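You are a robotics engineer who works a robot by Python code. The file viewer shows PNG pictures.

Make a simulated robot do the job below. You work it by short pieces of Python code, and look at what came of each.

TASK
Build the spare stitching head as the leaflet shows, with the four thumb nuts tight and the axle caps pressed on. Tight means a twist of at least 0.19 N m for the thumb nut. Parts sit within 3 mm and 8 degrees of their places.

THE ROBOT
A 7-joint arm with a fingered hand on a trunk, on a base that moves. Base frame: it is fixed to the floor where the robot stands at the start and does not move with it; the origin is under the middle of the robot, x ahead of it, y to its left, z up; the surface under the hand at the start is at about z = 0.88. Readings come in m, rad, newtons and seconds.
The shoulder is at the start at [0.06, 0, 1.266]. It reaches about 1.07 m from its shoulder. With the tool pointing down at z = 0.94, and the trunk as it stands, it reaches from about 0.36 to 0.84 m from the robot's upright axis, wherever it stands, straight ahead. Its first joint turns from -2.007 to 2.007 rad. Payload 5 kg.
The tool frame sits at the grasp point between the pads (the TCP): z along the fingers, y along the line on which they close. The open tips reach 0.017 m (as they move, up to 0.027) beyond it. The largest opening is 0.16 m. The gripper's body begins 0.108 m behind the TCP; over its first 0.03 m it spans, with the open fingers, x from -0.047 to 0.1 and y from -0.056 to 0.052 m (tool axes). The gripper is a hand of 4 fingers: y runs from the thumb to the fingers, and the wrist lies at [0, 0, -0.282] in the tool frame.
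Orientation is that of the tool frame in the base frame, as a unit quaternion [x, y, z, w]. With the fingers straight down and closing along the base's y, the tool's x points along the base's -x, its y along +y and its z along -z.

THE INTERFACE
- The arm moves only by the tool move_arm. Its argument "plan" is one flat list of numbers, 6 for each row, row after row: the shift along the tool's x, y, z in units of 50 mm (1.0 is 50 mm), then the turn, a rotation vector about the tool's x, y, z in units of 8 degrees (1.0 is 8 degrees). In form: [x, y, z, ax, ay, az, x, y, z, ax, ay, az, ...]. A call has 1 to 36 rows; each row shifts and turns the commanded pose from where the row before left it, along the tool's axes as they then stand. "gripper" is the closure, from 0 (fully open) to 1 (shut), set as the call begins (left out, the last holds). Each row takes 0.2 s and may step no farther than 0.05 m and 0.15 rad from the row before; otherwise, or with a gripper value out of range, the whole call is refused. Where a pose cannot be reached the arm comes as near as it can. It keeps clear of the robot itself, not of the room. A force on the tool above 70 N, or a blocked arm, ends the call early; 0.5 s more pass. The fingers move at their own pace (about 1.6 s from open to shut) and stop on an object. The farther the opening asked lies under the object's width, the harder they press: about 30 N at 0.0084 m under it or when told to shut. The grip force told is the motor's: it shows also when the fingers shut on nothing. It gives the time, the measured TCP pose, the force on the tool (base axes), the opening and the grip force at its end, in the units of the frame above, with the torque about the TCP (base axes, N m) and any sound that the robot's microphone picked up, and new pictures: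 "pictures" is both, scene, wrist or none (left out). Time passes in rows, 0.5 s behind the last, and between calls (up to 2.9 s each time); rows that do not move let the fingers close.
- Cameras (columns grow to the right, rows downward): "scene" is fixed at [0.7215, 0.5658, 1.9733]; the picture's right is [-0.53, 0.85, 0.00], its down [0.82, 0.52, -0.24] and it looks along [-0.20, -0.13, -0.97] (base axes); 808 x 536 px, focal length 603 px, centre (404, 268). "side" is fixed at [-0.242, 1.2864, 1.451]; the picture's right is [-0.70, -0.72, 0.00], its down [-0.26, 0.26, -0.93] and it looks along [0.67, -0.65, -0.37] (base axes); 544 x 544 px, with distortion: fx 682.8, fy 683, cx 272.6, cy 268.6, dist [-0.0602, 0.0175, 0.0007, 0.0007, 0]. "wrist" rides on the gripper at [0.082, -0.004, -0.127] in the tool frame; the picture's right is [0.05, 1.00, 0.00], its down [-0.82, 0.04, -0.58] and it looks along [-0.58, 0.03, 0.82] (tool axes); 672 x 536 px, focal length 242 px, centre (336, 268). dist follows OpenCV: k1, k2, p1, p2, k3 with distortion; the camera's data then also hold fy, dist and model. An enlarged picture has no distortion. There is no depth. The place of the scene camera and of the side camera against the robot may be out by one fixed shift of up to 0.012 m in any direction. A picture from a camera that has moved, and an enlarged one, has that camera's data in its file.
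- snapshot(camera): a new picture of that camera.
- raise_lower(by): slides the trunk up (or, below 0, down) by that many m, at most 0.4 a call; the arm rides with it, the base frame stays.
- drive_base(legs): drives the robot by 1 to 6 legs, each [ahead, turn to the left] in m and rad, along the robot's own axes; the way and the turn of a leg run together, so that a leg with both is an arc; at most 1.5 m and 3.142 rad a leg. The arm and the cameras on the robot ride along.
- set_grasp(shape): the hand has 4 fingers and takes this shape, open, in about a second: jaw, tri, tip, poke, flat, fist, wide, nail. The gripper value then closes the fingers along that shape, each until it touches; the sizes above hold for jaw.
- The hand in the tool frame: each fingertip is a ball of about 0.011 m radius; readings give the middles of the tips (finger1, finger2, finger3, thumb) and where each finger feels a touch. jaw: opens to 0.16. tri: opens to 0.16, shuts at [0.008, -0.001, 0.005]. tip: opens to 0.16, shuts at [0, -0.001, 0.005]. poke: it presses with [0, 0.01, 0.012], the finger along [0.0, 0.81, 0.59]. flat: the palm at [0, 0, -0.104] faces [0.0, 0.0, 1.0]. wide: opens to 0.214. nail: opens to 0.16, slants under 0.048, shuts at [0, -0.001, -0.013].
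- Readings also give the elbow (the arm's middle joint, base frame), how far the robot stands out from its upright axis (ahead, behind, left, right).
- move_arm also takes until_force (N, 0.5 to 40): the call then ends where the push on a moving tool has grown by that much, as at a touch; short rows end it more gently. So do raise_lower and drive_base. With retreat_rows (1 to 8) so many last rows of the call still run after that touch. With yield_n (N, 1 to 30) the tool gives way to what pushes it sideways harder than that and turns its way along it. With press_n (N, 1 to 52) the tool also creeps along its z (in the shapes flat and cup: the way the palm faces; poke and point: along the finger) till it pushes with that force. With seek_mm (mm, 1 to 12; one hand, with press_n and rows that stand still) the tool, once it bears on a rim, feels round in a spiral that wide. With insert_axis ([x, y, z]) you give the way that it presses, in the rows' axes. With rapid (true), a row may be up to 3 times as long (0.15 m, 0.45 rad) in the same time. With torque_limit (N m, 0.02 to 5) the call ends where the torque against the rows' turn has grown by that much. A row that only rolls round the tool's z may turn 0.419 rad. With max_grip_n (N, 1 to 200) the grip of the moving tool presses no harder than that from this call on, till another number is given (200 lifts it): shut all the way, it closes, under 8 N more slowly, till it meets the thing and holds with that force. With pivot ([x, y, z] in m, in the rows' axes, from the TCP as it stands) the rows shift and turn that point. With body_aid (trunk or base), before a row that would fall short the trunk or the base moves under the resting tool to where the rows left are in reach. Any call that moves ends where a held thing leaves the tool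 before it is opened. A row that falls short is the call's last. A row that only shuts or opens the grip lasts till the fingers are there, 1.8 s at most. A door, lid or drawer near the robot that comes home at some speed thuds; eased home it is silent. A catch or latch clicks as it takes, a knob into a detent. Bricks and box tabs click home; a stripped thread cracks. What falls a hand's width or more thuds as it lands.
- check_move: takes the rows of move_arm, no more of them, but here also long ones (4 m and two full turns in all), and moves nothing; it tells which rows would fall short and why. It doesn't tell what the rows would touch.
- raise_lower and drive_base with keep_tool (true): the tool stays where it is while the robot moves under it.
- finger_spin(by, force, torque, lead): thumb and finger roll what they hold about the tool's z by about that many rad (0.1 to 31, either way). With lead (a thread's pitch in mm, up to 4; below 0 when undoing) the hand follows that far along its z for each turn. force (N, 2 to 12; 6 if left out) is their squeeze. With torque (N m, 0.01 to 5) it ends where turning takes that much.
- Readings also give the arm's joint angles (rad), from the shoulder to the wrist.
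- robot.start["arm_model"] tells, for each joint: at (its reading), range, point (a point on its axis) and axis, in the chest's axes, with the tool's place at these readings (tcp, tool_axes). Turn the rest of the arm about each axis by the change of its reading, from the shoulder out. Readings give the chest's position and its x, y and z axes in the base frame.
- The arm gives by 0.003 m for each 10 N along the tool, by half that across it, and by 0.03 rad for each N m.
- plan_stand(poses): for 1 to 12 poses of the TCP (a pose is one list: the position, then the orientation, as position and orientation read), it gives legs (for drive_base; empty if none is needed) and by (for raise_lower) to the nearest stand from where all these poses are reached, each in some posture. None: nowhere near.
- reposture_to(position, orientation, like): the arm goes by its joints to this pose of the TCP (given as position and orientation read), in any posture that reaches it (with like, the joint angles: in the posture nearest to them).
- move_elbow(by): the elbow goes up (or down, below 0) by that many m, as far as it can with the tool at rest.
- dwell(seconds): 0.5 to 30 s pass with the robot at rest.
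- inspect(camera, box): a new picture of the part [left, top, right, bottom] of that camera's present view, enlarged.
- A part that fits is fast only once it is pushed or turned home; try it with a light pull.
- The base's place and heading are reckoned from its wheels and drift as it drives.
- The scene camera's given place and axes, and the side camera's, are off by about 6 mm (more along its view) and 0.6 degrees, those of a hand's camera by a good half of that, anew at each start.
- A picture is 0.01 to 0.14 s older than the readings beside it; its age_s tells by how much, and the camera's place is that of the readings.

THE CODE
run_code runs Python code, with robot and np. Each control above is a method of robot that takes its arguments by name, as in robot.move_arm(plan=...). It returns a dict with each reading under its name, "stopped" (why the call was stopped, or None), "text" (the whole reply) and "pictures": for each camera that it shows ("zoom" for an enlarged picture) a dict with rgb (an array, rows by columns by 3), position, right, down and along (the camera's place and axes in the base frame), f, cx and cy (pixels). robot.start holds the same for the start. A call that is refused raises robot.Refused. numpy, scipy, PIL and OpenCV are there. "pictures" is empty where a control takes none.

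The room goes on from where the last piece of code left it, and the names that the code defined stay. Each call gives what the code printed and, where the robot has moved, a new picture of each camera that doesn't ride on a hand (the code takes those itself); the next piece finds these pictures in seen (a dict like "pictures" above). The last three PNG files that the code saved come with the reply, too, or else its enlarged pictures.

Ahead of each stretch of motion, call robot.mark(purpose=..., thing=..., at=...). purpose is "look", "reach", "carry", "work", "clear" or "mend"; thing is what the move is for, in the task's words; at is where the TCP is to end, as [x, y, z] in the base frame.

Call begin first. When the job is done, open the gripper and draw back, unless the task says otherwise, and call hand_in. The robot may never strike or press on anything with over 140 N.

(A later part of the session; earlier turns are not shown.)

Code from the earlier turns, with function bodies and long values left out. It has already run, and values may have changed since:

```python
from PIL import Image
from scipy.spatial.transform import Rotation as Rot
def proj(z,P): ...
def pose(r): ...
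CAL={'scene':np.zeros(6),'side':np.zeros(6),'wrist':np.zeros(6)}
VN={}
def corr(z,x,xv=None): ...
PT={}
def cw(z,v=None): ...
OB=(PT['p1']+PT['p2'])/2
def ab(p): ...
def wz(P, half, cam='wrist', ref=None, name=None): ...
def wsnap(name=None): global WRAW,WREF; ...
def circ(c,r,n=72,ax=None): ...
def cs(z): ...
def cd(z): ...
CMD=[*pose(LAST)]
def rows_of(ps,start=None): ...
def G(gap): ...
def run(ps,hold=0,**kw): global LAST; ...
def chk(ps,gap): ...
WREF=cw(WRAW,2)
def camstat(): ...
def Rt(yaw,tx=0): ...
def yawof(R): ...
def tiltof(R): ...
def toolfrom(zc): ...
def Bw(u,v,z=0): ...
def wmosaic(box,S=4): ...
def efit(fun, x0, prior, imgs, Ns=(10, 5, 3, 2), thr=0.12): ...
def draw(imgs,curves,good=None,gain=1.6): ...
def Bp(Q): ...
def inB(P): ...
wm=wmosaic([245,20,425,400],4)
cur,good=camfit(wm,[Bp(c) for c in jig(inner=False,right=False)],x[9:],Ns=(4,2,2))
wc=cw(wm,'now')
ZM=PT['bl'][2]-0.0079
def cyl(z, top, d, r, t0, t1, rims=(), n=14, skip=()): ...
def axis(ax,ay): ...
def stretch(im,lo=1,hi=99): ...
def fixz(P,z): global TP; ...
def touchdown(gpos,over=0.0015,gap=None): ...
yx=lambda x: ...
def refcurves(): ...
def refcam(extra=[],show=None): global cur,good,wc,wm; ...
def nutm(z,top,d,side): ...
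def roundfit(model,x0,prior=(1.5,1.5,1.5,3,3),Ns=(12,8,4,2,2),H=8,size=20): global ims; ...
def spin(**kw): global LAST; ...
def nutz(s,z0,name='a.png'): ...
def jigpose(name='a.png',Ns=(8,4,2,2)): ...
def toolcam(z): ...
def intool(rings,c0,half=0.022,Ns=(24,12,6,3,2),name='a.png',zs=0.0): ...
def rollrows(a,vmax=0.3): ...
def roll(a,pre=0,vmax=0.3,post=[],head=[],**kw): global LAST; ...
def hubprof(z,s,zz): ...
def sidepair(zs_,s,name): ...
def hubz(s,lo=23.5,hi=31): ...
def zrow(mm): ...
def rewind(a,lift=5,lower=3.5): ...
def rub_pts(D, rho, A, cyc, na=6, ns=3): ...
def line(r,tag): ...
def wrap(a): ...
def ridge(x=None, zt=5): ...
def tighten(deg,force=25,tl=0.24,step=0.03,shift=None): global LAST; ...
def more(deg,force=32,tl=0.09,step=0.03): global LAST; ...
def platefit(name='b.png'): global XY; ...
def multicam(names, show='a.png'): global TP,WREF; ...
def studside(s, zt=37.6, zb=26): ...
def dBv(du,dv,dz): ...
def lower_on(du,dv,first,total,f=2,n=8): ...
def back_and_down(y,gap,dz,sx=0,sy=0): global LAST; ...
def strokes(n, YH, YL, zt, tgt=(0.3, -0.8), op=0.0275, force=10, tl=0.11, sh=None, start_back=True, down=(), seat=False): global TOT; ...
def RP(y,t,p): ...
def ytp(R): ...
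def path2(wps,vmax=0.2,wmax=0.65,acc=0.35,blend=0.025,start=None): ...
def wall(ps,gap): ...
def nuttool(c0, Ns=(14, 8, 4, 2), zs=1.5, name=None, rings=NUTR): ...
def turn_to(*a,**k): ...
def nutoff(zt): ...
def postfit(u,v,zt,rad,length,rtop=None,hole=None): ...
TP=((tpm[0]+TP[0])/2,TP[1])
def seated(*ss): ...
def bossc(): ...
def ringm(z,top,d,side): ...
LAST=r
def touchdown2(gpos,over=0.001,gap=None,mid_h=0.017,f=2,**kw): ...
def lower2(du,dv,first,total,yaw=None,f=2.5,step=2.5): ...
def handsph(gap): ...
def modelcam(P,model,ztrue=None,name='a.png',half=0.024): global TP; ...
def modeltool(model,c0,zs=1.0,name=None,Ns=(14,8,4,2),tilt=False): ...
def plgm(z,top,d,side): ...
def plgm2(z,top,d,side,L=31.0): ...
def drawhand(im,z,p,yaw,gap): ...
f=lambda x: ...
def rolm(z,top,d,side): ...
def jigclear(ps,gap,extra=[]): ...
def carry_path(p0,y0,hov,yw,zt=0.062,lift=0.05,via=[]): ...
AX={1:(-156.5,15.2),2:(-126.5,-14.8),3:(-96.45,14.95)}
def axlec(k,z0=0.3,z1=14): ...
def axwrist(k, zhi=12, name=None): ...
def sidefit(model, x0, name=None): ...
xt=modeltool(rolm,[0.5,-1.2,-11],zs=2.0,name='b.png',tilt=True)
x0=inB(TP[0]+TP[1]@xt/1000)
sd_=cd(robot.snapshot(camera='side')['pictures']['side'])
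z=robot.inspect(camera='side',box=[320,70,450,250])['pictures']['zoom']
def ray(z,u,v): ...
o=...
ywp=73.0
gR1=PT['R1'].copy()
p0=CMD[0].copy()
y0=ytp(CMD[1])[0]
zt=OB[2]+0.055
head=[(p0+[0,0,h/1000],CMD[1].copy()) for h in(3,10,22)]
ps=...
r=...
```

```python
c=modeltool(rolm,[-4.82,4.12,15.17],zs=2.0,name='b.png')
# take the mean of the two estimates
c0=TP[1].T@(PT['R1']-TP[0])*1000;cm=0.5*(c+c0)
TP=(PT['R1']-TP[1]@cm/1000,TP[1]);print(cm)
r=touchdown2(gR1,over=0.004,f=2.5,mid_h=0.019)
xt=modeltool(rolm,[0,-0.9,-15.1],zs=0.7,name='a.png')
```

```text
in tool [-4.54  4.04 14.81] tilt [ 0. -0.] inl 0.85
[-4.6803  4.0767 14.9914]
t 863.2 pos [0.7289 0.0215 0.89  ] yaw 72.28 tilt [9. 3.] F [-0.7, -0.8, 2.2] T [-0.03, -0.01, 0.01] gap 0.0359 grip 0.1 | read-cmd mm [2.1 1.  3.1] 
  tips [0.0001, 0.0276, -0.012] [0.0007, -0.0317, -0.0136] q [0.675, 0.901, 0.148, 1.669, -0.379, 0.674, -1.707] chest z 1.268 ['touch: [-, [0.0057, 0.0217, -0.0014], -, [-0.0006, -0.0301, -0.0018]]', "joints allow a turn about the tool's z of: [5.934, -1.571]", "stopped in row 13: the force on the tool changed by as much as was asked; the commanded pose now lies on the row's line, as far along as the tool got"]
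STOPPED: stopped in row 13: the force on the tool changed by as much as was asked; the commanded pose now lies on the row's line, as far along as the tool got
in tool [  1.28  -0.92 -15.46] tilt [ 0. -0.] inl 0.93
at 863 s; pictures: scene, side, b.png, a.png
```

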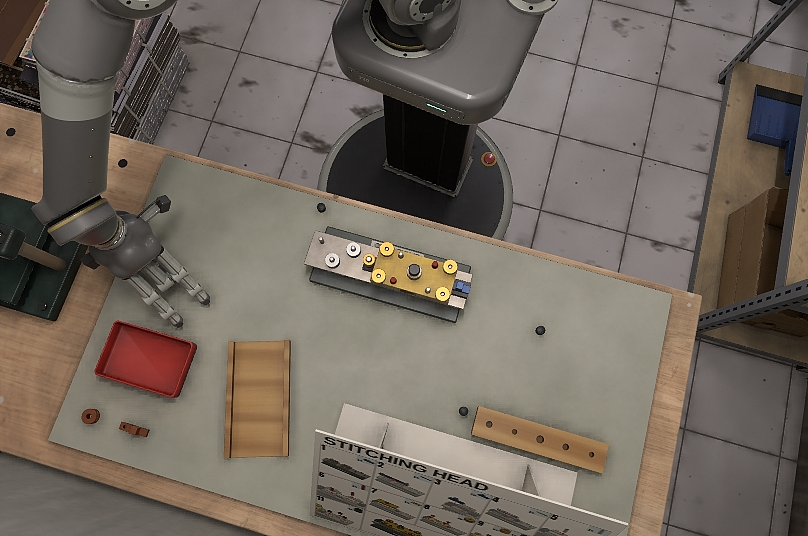

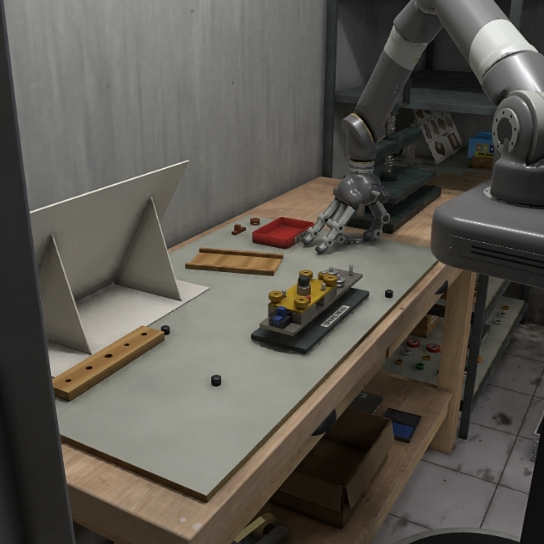

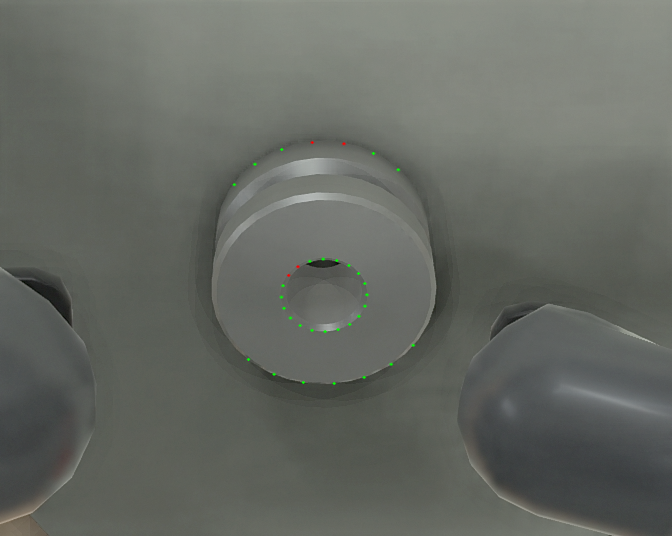

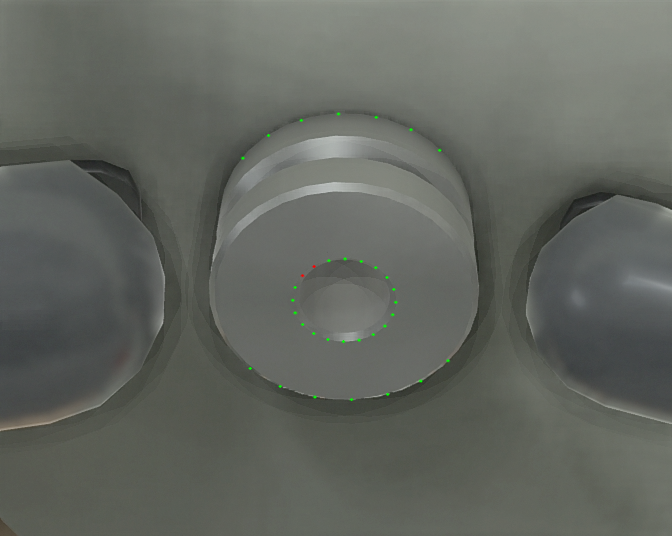

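```python
r=run([(CMD[0]+CMD[1]@np.array([0.0012,0,-0.0004]),CMD[1].copy())])
xt=modeltool(rolm,[0,-0.9,-15.1],zs=0.7,name='a.png')
if abs(xt[0])<0.75:
    r=run([],hold=1,gripper=G(0.016),max_grip_n=8)
    if r['gripper_force']<4: r=run([],hold=1,gripper=G(0.016),max_grip_n=8)
    xt=modeltool(rolm,[0,-0.9,-14],zs=0.7,name='a.png')
```

```text
t 863.8 pos [0.7285 0.0224 0.8918] yaw 72.28 tilt [9. 3.] F [0.5, 0.1, 0.7] T [-0.03, 0.01, 0.0] gap 0.0354 grip 0.1 | read-cmd mm [0.7 0.5 1.4] 
  tips [0.0001, 0.0276, -0.012] [0.0007, -0.0317, -0.0136] q [0.675, 0.897, 0.148, 1.676, -0.379, 0.67, -1.705] chest z 1.2679 ['touch: [-, -, -, [-0.0002, -0.0306, -0.0006]]', "joints allow a turn about the tool's z of: [5.934, -1.571]"]
in tool [ -0.26  -1.2  -14.91] tilt [0. 0.] inl 0.90
t 864.5 pos [0.7283 0.022  0.8919] yaw 72.28 tilt [9. 3.] F [0.1, -0.4, 1.2] T [-0.04, -0.01, -0.02] gap 0.0245 grip 0.9 | read-cmd mm [0.5 0.1 1.5] 
  tips [-0.0001, 0.0216, -0.0105] [-0.0002, -0.0258, -0.013] q [0.675, 0.897, 0.148, 1.674, -0.379, 0.67, -1.705] chest z 1.268 ['mean force: [-0.11, -0.15, 0.55]', 'touch: [-, [-0.0008, 0.0115, -0.0108], -, [-0.0002, -0.0206, -0.0056]]', "joints allow a turn about the tool's z of: [5.934, -1.571]"]
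t 865.2 pos [0.7291 0.0241 0.892 ] yaw 72.28 tilt [12. 14.] F [1.0, 3.7, 5.1] T [0.51, -0.06, -0.01] gap 0.0214 grip 8.0 | read-cmd mm [1.3 2.2 1.6] 
  tips [-0.0005, 0.0189, -0.0122] [0.0001, -0.0248, -0.0141] q [0.686, 0.897, 0.161, 1.672, -0.374, 0.677, -1.717] chest z 1.2681 ['mean force: [0.44, 0.55, 1.76]', 'touch: [[0.0298, 0.1148, 0.0023], [-0.0019, 0.0116, -0.012], [-0.0301, 0.1146, 0.0015], [0.001, -0.0149, -0.0139]]', "joints allow a turn about the tool's z of: [5.934, -1.571]"]
in tool [ -0.47  -2.02 -15.61] tilt [ 0. -0.] inl 0.91
at 865 s; pictures: scene, side, a.png
```

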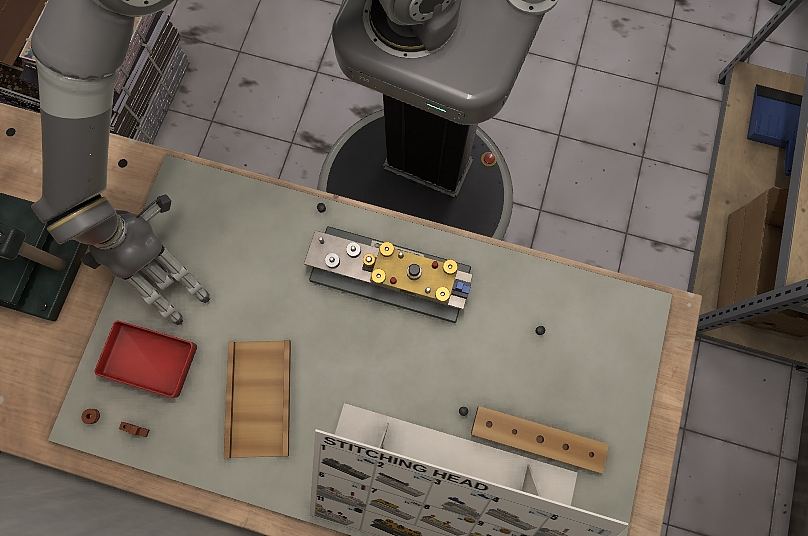

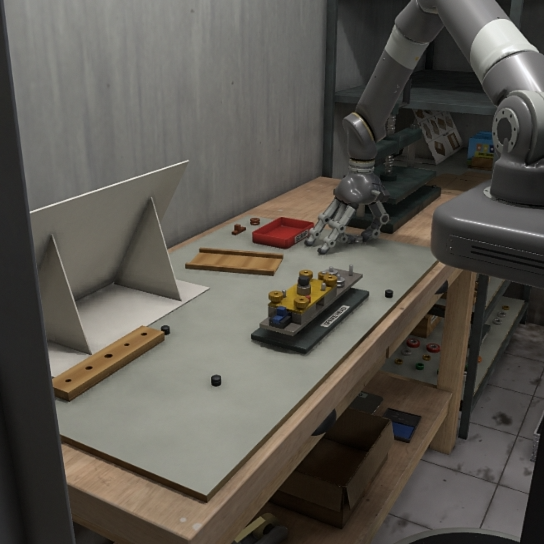

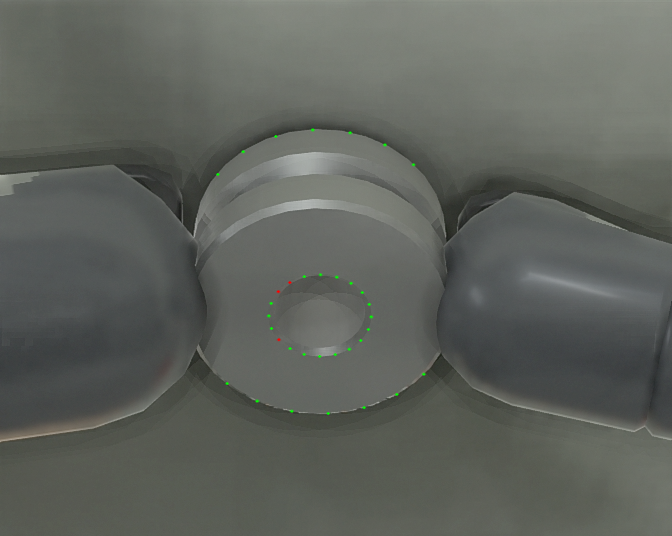

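```python
p0=CMD[0].copy();y0=ytp(CMD[1])[0];yw=6.0
tgt=Bw(*AX[1],0)-Rt(yw)@np.r_[xt[:2],0]/1000
hov=tgt+[-0.0025,-0.0015,0.034]
ps=carry_path(p0,y0,hov,yw,zt=0.052,lift=0.075,via=[(np.r_[hov[:2]+[0.02,-0.05],OB[2]+0.052],yw)])
chk(ps,0.022);print('jig',jigclear(ps,0.022,extra=[((-140,-28,0),(-113,-2,24))]))
robot.mark(purpose='carry',thing='third grey roller',at=[float(x) for x in tgt])
r=run(ps)
refcam(extra=seated('nr','fr'),show='a.png')
xt=modeltool(rolm,[-0.5,-1.1,-15],zs=1.0,name='b.png',tilt=True)
x0=inB(TP[0]+TP[1]@xt/1000);print('roller top in B',x0.round(2),'vs axle',AX[1])
xa=axwrist(1)
sidefit(rolm,x0,name='c.png')
```

```text
rows 20 leaflet clearance 0.240 every row is in reach
jig 19.2
t 869.8 pos [0.5439 0.2813 0.9663] yaw 5.43 tilt [10.  8.] F [-0.6, -0.1, -0.6] T [-0.02, -0.03, 0.0] gap 0.0203 grip 8.1 | read-cmd mm [ 3.6  2.8 -0.3] 
  tips [-0.0005, 0.0189, -0.0122] [0.0001, -0.0248, -0.0141] q [0.005, 0.391, -0.073, 2.449, 0.033, 0.344, -0.23] chest z 1.268 ['touch: [-, [-0.0025, 0.0113, -0.0119], -, [0.0023, -0.0137, -0.0137]]', "joints allow a turn about the tool's z of: [4.712, -3.84]"]
cam [ 1.01 -1.11  0.81  2.45  4.51 -2.88] sd [0.31 0.35 0.14 1.88 1.52 1.94] inl 99/794
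true tcp B [-155.67   11.72   34.01] yaw 5.12 tx -0.38 pitch 0.20 true-read [ 0.  -0.3  0.3] true-cmd [3.7 2.5 0. ]
in tool [ -0.78  -1.9  -15.33] tilt [ 1.6 -1.5] inl 0.81
roller top in B [-156.14   13.84   49.32] vs axle (-156.5, 15.2)
axle seen by wrist [-1.53  0.14] inl 0.93
side only: right 0.49 up -1.21 inl 0.67 right dir in B [-0.5   0.87  0.  ]
at 870 s; pictures: scene, side, b.png, c.png
```

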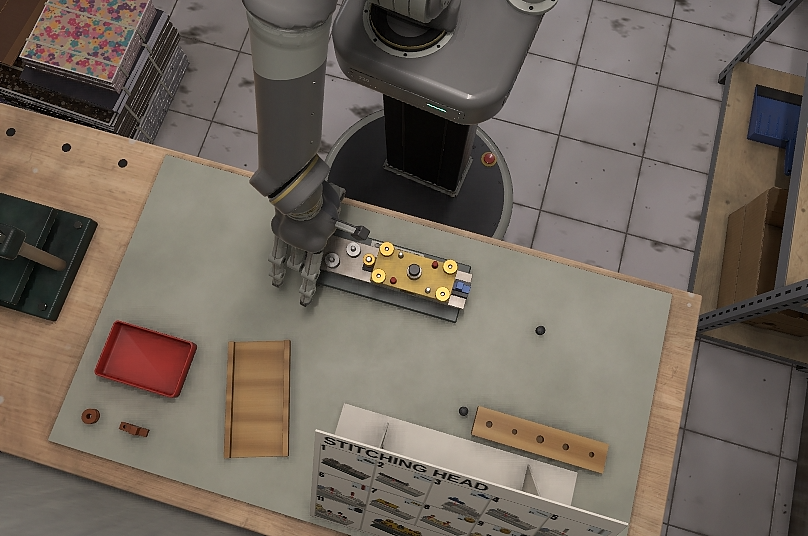

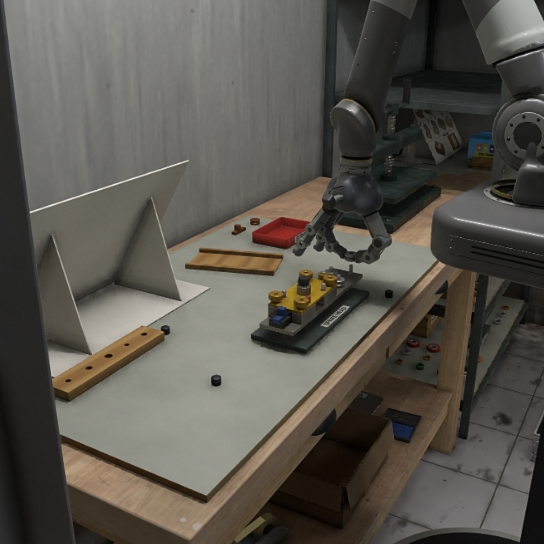

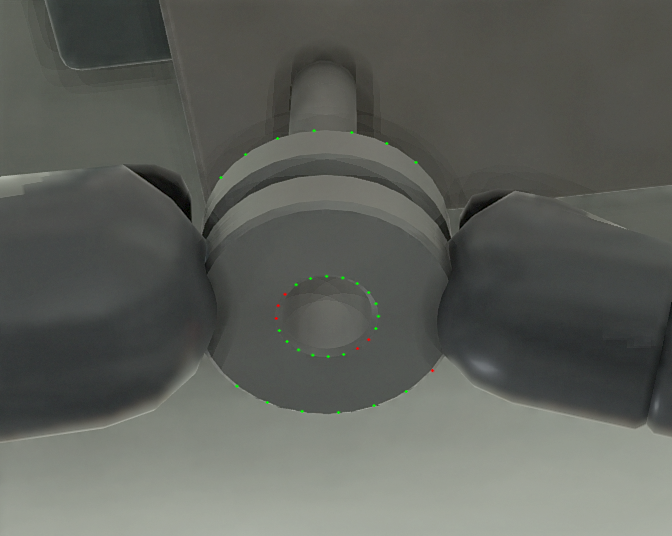

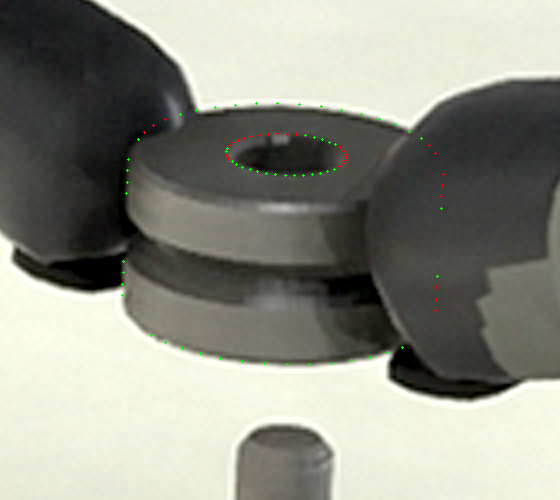

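```python
im=draw({0:wc},cur,good)[0];print(im.shape);Image.fromarray(im).save('a.png')
```

```text
(1140, 2688, 3)
at 870 s; pictures: none, as the robot has not moved
```

```python
Image.fromarray(im).resize((1792,760),Image.LANCZOS).save('b.png');wsnap('c.png')
```

```text
at 870 s; pictures: b.png, c.png
```

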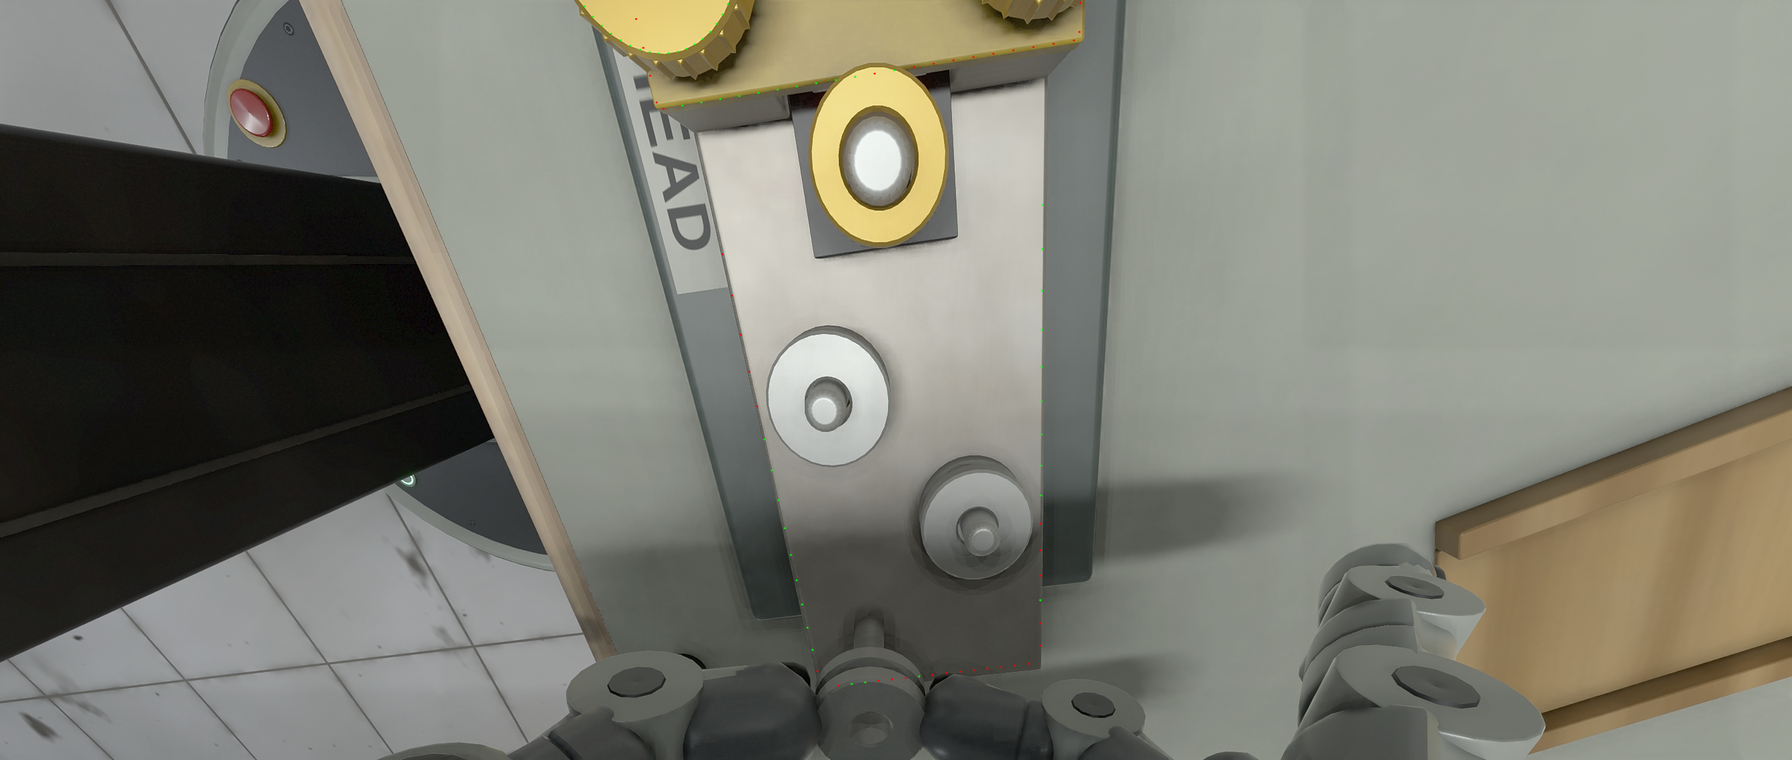

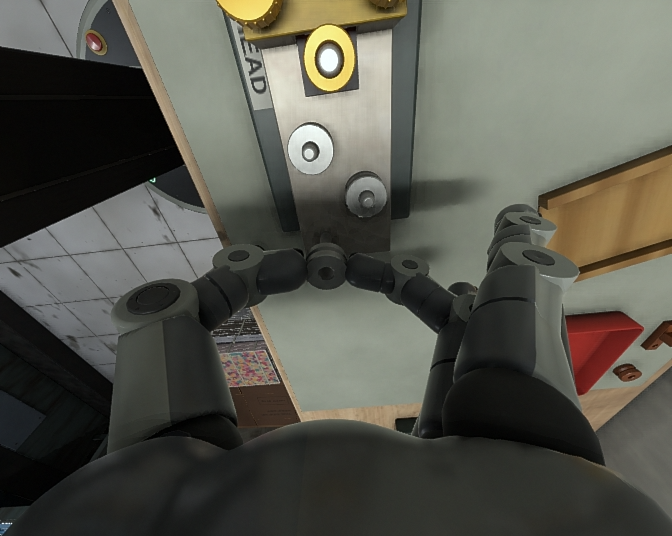

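```python
def rolcurves(*ks):
    o=[]
    for k in ks: o+=[circ(Bw(*AX[k],13.4),0.01280,80),circ(Bw(*AX[k],23.2),0.0031,30)]
    return o
def camfit2(extra,starts=None,show=None,Ns=(16,10,6,3,2,2)):
    global TP,WREF,cur,good,wc
    curves=refcurves()+extra;f=lambda x:[(0,proj(corr(wm,CAL['wrist'],x),c)) for c in curves]
    res=[]
    for s in starts or [np.zeros(6)]+[np.r_[np.array(d)/1000,0,0,0] for d in[(0,-2,0),(0,2,0),(0,0,2),(0,0,-2),(0,-2,2),(0,2,-2)]]:
        res.append(efit(f,s,[.0015]*3+[.003]*3,{0:wm},Ns,thr=0.06))
    print([int(t[2].sum()) for t in res])
    x=max(res,key=lambda t:t[2].sum())[0]
    x,sd,good=efit(f,x,[.001]*3+[.0025]*3,{0:wm},(3,2,2),thr=0.06);cur=f(x)
    VN['now']=x;WREF=cw(WRAW,'now');TP=toolfrom(WREF);p,R=pose(LAST);wc=cw(wm,'now')
    print('cam',(x*1000).round(2),'sd',(sd*1000).round(2),'inl %d/%d'%(good.sum(),len(good)))
    print('true tcp B',inB(TP[0]).round(2),'yaw %.2f tx %.2f pitch %.2f'%(yawof(TP[1]),tiltof(TP[1]),np.degrees(TP[1][2,0])),'true-read',((TP[0]-p)*1000).round(1))
    if show:
        im=draw({0:wc},cur,good)[0];c=proj(wc,Bw(-110,0,0));Image.fromarray(im[:,max(0,int(c[0])-550):int(c[0])+550]).save(show)
camfit2(seated('nr','fr')+rolcurves(2,3),show='a.png')
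x0=inB(TP[0]+TP[1]@xt/1000);print('roller top in B',x0.round(2),'vs axle',AX[1])
xa=axwrist(1)
sidefit(rolm,x0,name='c.png')
```

```text
[223, 184, 170, 210, 190, 218, 207]
cam [ 0.36 -1.85  1.97 -0.86 -1.04 -2.64] sd [0.26 0.25 0.14 1.75 1.33 1.39] inl 214/1014
true tcp B [-155.34   11.48   32.35] yaw 5.32 tx -0.62 pitch 0.40 true-read [ 0.2  0.1 -1.4]
roller top in B [-155.86   13.66   47.65] vs axle (-156.5, 15.2)
axle seen by wrist [-0.31 -0.4 ] inl 1.00
side only: right 0.75 up 0.53 inl 0.73 right dir in B [-0.5   0.87  0.  ]
at 870 s; pictures: a.png, c.png
```

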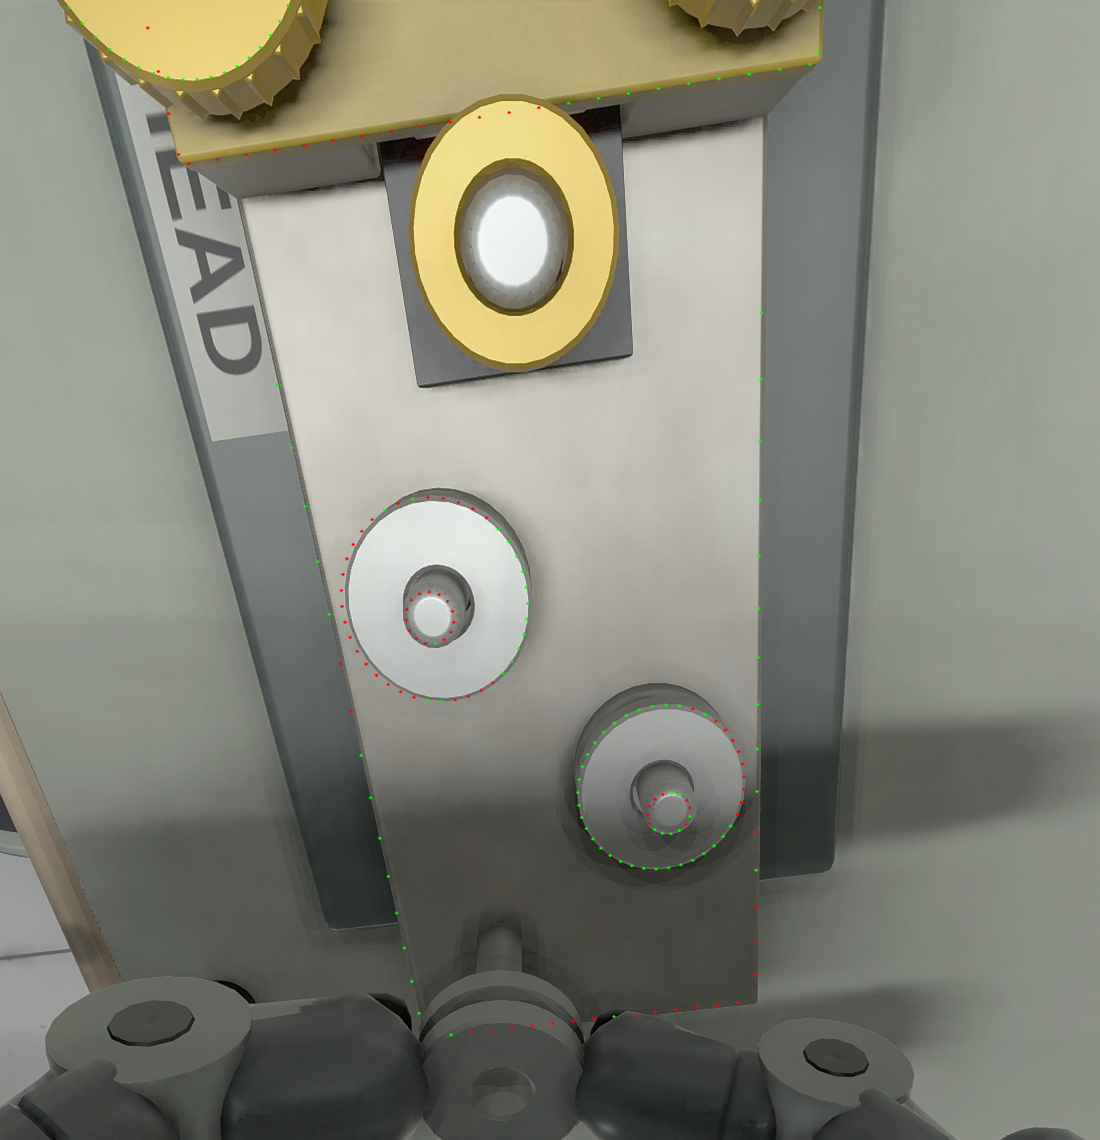

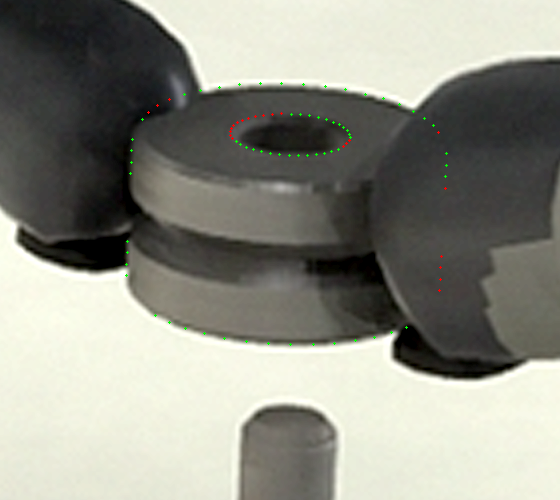

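```python
r=lower2(-1.0,0.75,6,36,f=3,step=3.5)
wsnap();camstat()
def wbox():
    uv=proj(WREF,Bp(np.array([[u,v,z] for u in(-30,-175) for v in(-40,40) for z in(0,24)])))
    return [int(max(0,uv[:,0].min()-10)),int(max(0,uv[:,1].min()-10)),int(min(672,uv[:,0].max()+10)),int(min(420,uv[:,1].max()+10))]
wm=wmosaic(wbox(),4)
camfit2(seated('nr','fr')+rolcurves(2,3))
xt=modeltool(rolm,[-0.8,-1.9,-15.3],zs=1.0,name='b.png',tilt=True)
x0=inB(TP[0]+TP[1]@xt/1000);print('roller top in B',x0.round(2),'vs axle',AX[1])
z=wz(Bw(*AX[1],10),0.025,'side');Image.fromarray(stretch(z['rgb'])).save('c.png')
```

```text
t 873.0 pos [0.5437 0.2811 0.9324] yaw 5.43 tilt [10.  8.] F [-0.1, 0.1, 1.9] T [-0.04, 0.0, 0.0] gap 0.0163 grip 2.7 | read-cmd mm [3.9 3.8 1.8] 
  tips [-0.0003, 0.0176, -0.0122] [-0.0004, -0.0233, -0.0139] q [0.037, 0.494, -0.042, 2.44, 0.079, 0.234, -0.223] chest z 1.268 ['touch: [-, [0.0011, 0.0102, -0.0065], -, [-0.0027, -0.0139, -0.0056]]', "joints allow a turn about the tool's z of: [4.538, -3.84]", "stopped in row 12: the force on the tool changed by as much as was asked; the commanded pose now lies on the row's line, as far along as the tool got"]
STOPPED: stopped in row 12: the force on the tool changed by as much as was asked; the commanded pose now lies on the row's line, as far along as the tool got
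went down 33.9
[184, 145, 111, 180, 137, 142, 165]
cam [ 1.42 -1.07  0.7   0.24 -0.73  2.61] sd [0.24 0.2  0.07 1.68 1.75 1.19] inl 183/1014
true tcp B [-156.27   11.91   -1.97] yaw 5.50 tx -0.29 pitch 0.40 true-read [ 0.2 -0.7 -1.8]
in tool [ -0.54  -2.45 -14.99] tilt [0.2 0. ] inl 0.88
roller top in B [-156.49   14.51   13.  ] vs axle (-156.5, 15.2)
at 873 s; pictures: scene, side, b.png, c.png
```

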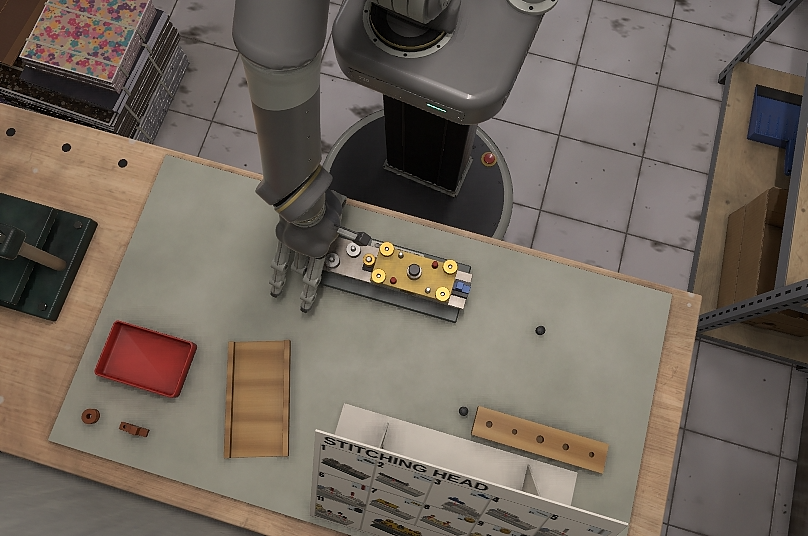

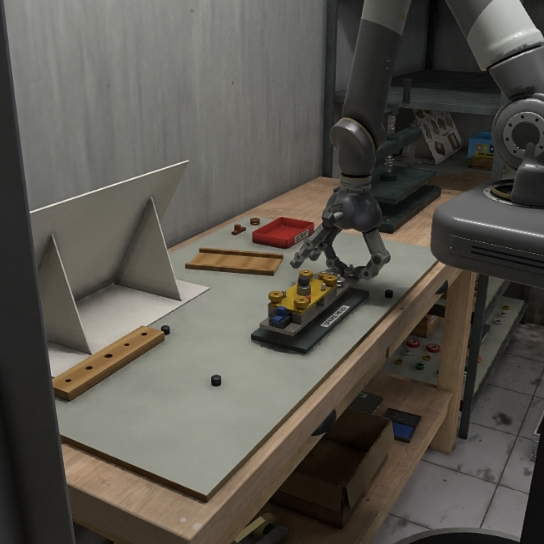

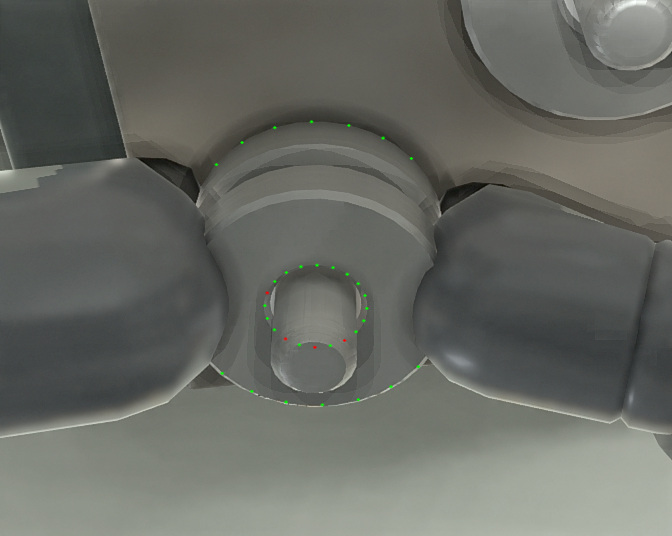

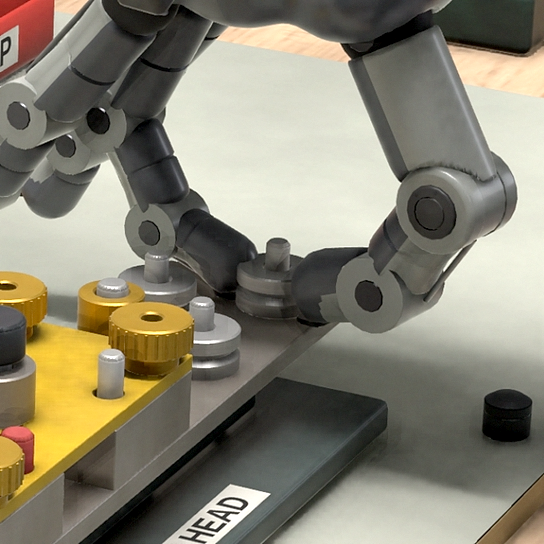

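```python
z=robot.inspect(camera='scene',box=[305,480,389,536])['pictures']['zoom'];Image.fromarray(stretch(z['rgb'])).save('a.png')
print(inB(PT['K3']),inB(PT['K2']),inB(PT['K1']))
for ywk in(-25,-45,-65):
    g=PT['K3'].copy();g[2]=ZM-0.003
    ps=[(CMD[0]+[0,0,0.06],CMD[1].copy()),(g+[0,0,0.1],Rt(ywk)),(g,Rt(ywk))]
    print(ywk,robot.check_move(plan=rows_of(ps))['text'])
print(LAST['text'])
z=wz(PT['K3'],0.012,'side');Image.fromarray(stretch(z['rgb'])).save('b.png')
z=wz(PT['K2'],0.012,'side');Image.fromarray(stretch(z['rgb'])).save('c.png')
```

```text
[-186.7805   87.4853  -28.587 ] [264.6194 -24.9375 -28.7185] [ 167.2526 -200.8579  -28.5855]
-25 would fall short: row 2, 3 (row 2: joint 4 at its end (1 is at the shoulder); short by 0.032 m and 0.209 rad; the last pose is in reach with the trunk moved by 0.05 m; with body_aid the robot looks for a place from which the rows are in reach)
fingertips at the last pose, as now bent (base frame): [[0.593, 0.209, 0.893], [0.494, 0.224, 0.899], [0.567, 0.155, 0.892], [0.458, 0.241, 0.901]]
-45 would fall short: row 2, 3 (row 2: joint 4 at its end (1 is at the shoulder); short by 0.032 m and 0.332 rad; the last pose is in reach with the trunk moved by 0.05 m; with body_aid the robot looks for a place from which the rows are in reach)
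fingertips at the last pose, as now bent (base frame): [[0.579, 0.171, 0.893], [0.49, 0.219, 0.899], [0.536, 0.129, 0.892], [0.462, 0.248, 0.901]]
-65 would fall short: row 2, 3 (row 2: joint 4 at its end (1 is at the shoulder); short by 0.032 m and 0.471 rad; the last pose is in reach with the trunk moved by 0.05 m; with body_aid the robot looks for a place from which the rows are in reach)
fingertips at the last pose, as now bent (base frame): [[0.552, 0.14, 0.892], [0.485, 0.216, 0.899], [0.497, 0.116, 0.892], [0.469, 0.252, 0.901]]
clock: 873.0
position: [0.5437, 0.2811, 0.9324]
orientation: [0.673, 0.74, 0.006, 0.001]
ft_force: [-0.1, 0.1, 1.9]
ft_torque: [-0.04, 0.0, 0.0]
finger_gap: 0.0163
gripper_force: 2.7
shape: nail
fingertips: [[0.0308, 0.1132, -0.0049], [-0.0003, 0.0176, -0.0122], [-0.0296, 0.1131, -0.0051], [-0.0004, -0.0233, -0.0139]]
touch: [-, [0.0011, 0.0102, -0.0065], -, [-0.0027, -0.0139, -0.0056]]
joint angles: [0.037, 0.494, -0.042, 2.44, 0.079, 0.234, -0.223]
elbow: [0.4193, 0.2786, 1.5911]
joints allow a turn about the tool's z of: [4.538, -3.84]
trunk travel left (down, up): [-0.878, 0.112]
robot x, y, heading: [0.1394, 0.2483, 0.14]
stands out: [0.529, 0.302, 0.345, 0.345]
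chest position: [0.1447, 0.251, 1.268]
chest axes: [[0.9906, 0.137, 0.0], [-0.137, 0.9906, 0.0], [0.0, 0.0, 1.0]]
stopped in row 12: the force on the tool changed by as much as was asked; the commanded pose now lies on the row's line, as far along as the tool got
at 873 s; pictures: scene, side, a.png, b.png, c.png
```

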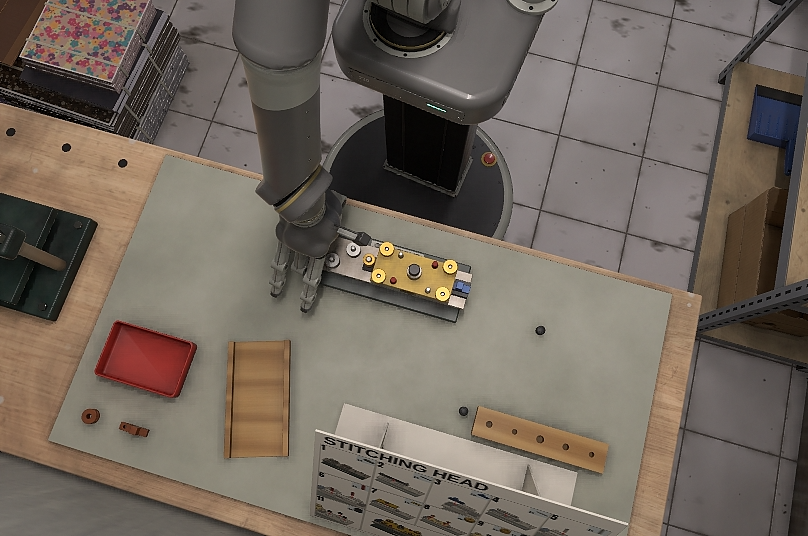

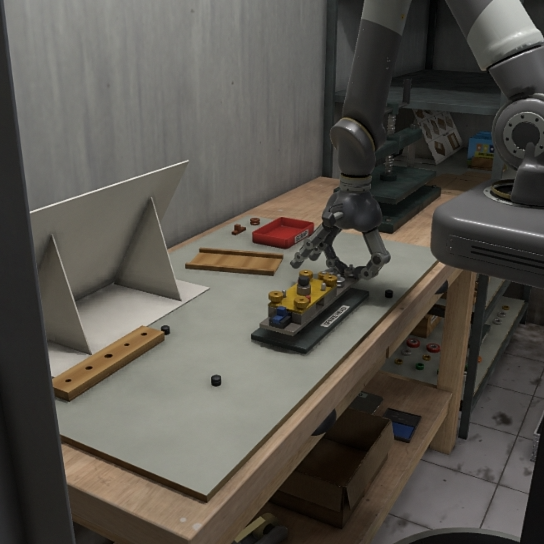

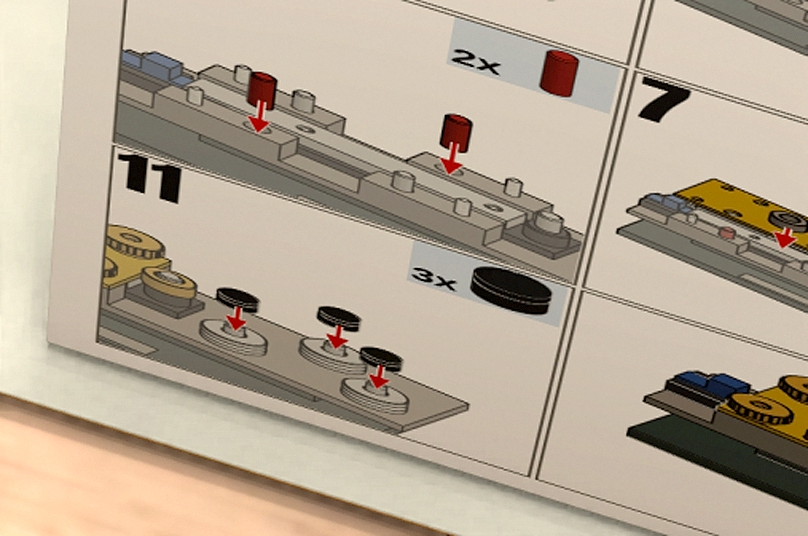

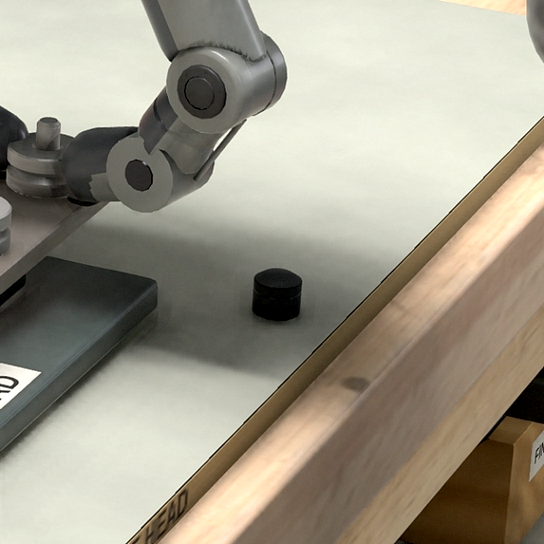

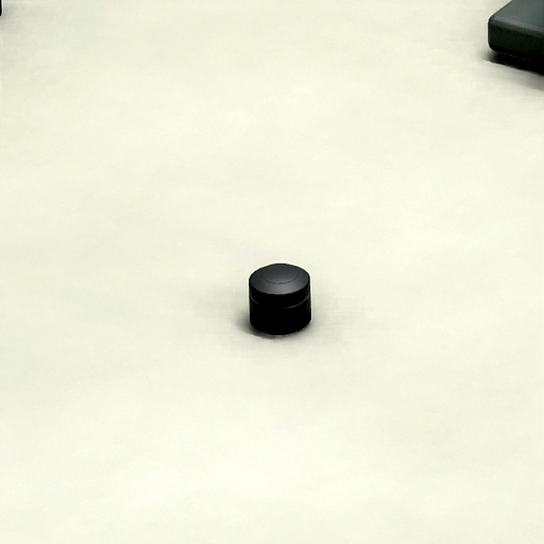

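```python
for dz in(0.0,-0.02,-0.03,-0.04,-0.05,-0.06):
    g=PT['K3'].copy();g[2]=ZM+dz
    ps=[(g,Rt(-45))]
    print(dz,robot.check_move(plan=rows_of(ps))['text'].split('\n')[0][:110])
for pitch in(5,10):
  for dz in(0.04,0.02,0.0):
    g=PT['K3'].copy();g[2]=ZM+dz
    R=Rot.from_rotvec(np.array([0,1,0])*np.radians(pitch)).as_matrix()@Rt(-45)
    print('lean',pitch,dz,R[:,2].round(2),robot.check_move(plan=rows_of([(g,R)]))['text'].split('\n')[0][:110])
z=cs(robot.snapshot(camera='scene')['pictures']['scene']);o=[]
for yw in(-25,-45,-60):
    im=z['rgb'].copy();drawhand(im,z,np.r_[PT['K3'][:2],ZM],yw,26);o.append(im[130:330,190:420])
Image.fromarray(np.hstack(o)).resize((1725,500)).save('a.png')
```

```text
0.0 would fall short: row 1 (row 1: joint 4 at its end (1 is at the shoulder); short by 0.011 m and 0.105 rad; the
-0.02 every row is in reach
-0.03 every row is in reach
-0.04 every row is in reach
-0.05 every row is in reach
-0.06 every row is in reach
lean 5 0.04 [-0.09  0.   -1.  ] every row is in reach
lean 5 0.02 [-0.09  0.   -1.  ] every row is in reach
lean 5 0.0 [-0.09  0.   -1.  ] every row is in reach
lean 10 0.04 [-0.17  0.   -0.98] every row is in reach
lean 10 0.02 [-0.17  0.   -0.98] every row is in reach
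lean 10 0.0 [-0.17  0.   -0.98] every row is in reach
at 873 s; pictures: scene, side, a.png
```

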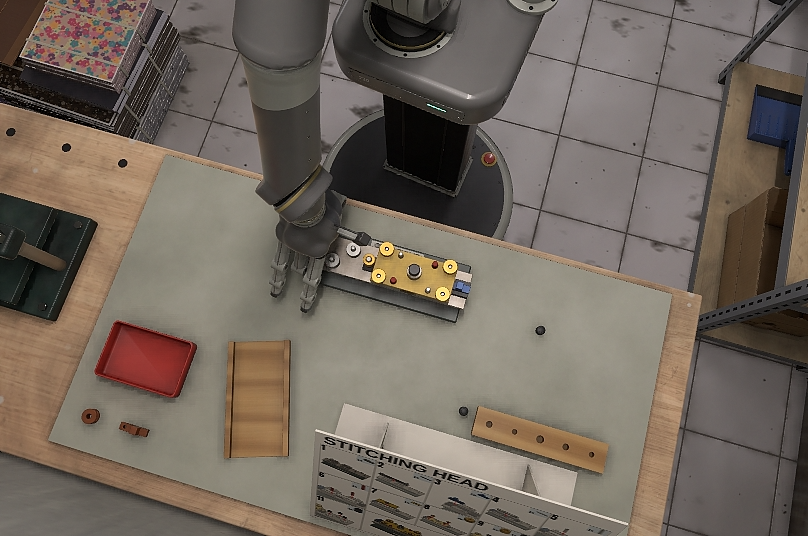

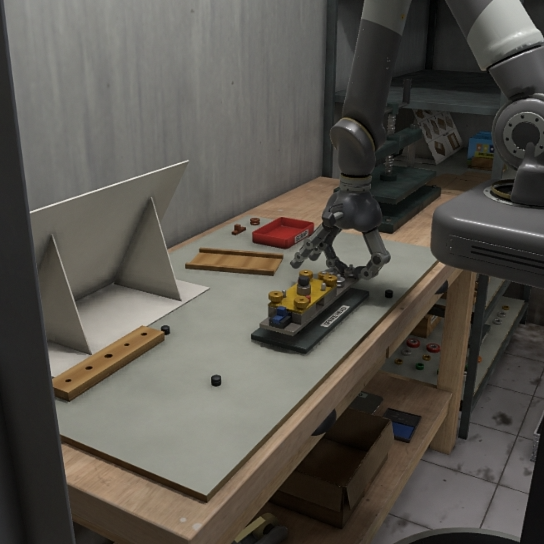

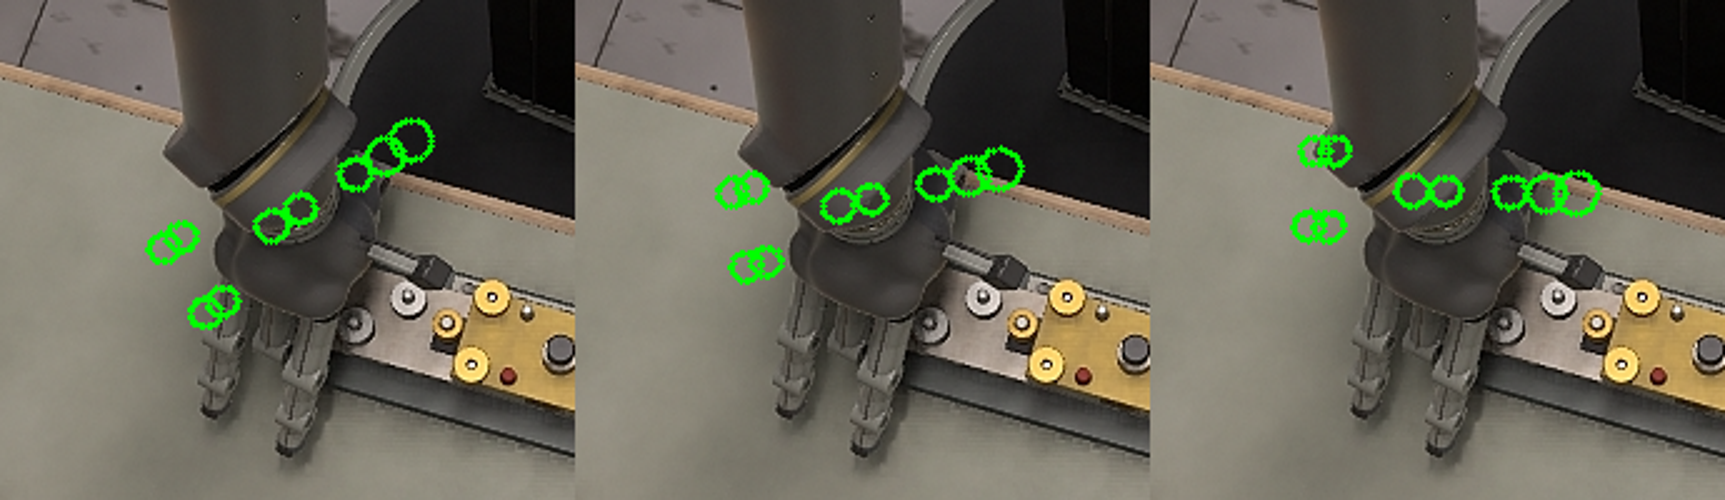

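```python
def capm(z,top,d,side):
    if side: return cyl(z,top,d,8.1,3,11.8,[(12.6,7.95,'nearm')],8)
    return cyl(z,top,d,8.1,3,11.8,[(2.3,8.0,'farm'),(12.6,8.0,'nearm')],7)
ROLB=[((AX[k][0]-13,AX[k][1]-13,0),(AX[k][0]+13,AX[k][1]+13,14)) for k in AX]+[((AX[k][0]-4,AX[k][1]-4,0),(AX[k][0]+4,AX[k][1]+4,23.3)) for k in AX]+[((-162,-46,-45),(119,46,-25))]
CT0=np.array([0,-1.4,-13.0])
def capgrasp(n,yw,tx=-3):
    g=PT[n].copy();g[2]=ZM;g[:2]-=(Rt(yw,tx)@CT0/1000)[:2];return g
H=0.065;ywk=-25
gK3=capgrasp('K3',ywk)
save=[CMD[0].copy(),CMD[1].copy()];CMD[0]=CMD[0]+[0,0,H]
ps=path2([(Bw(-190,48,38),-12,-2),(gK3+[0,0,0.03],ywk,-3)],blend=0.02,acc=0.4,vmax=0.15)
chk(ps,0.026);print('jig',jigclear(ps+[(gK3,ps[-1][1])],0.026,extra=ROLB))
CMD[0]=save[0]
```

```text
rows 8 leaflet clearance 0.234 would fall short: row 8 (row 8: joint 4 at its end (1 is at the shoulder); short by 0.007 m and 0.017 rad; the last pose is in reach with the trunk moved by 0.05 m; with body_aid the robot looks for a place from which the rows are in reach)
jig 28.4
at 873 s; pictures: scene, side
```

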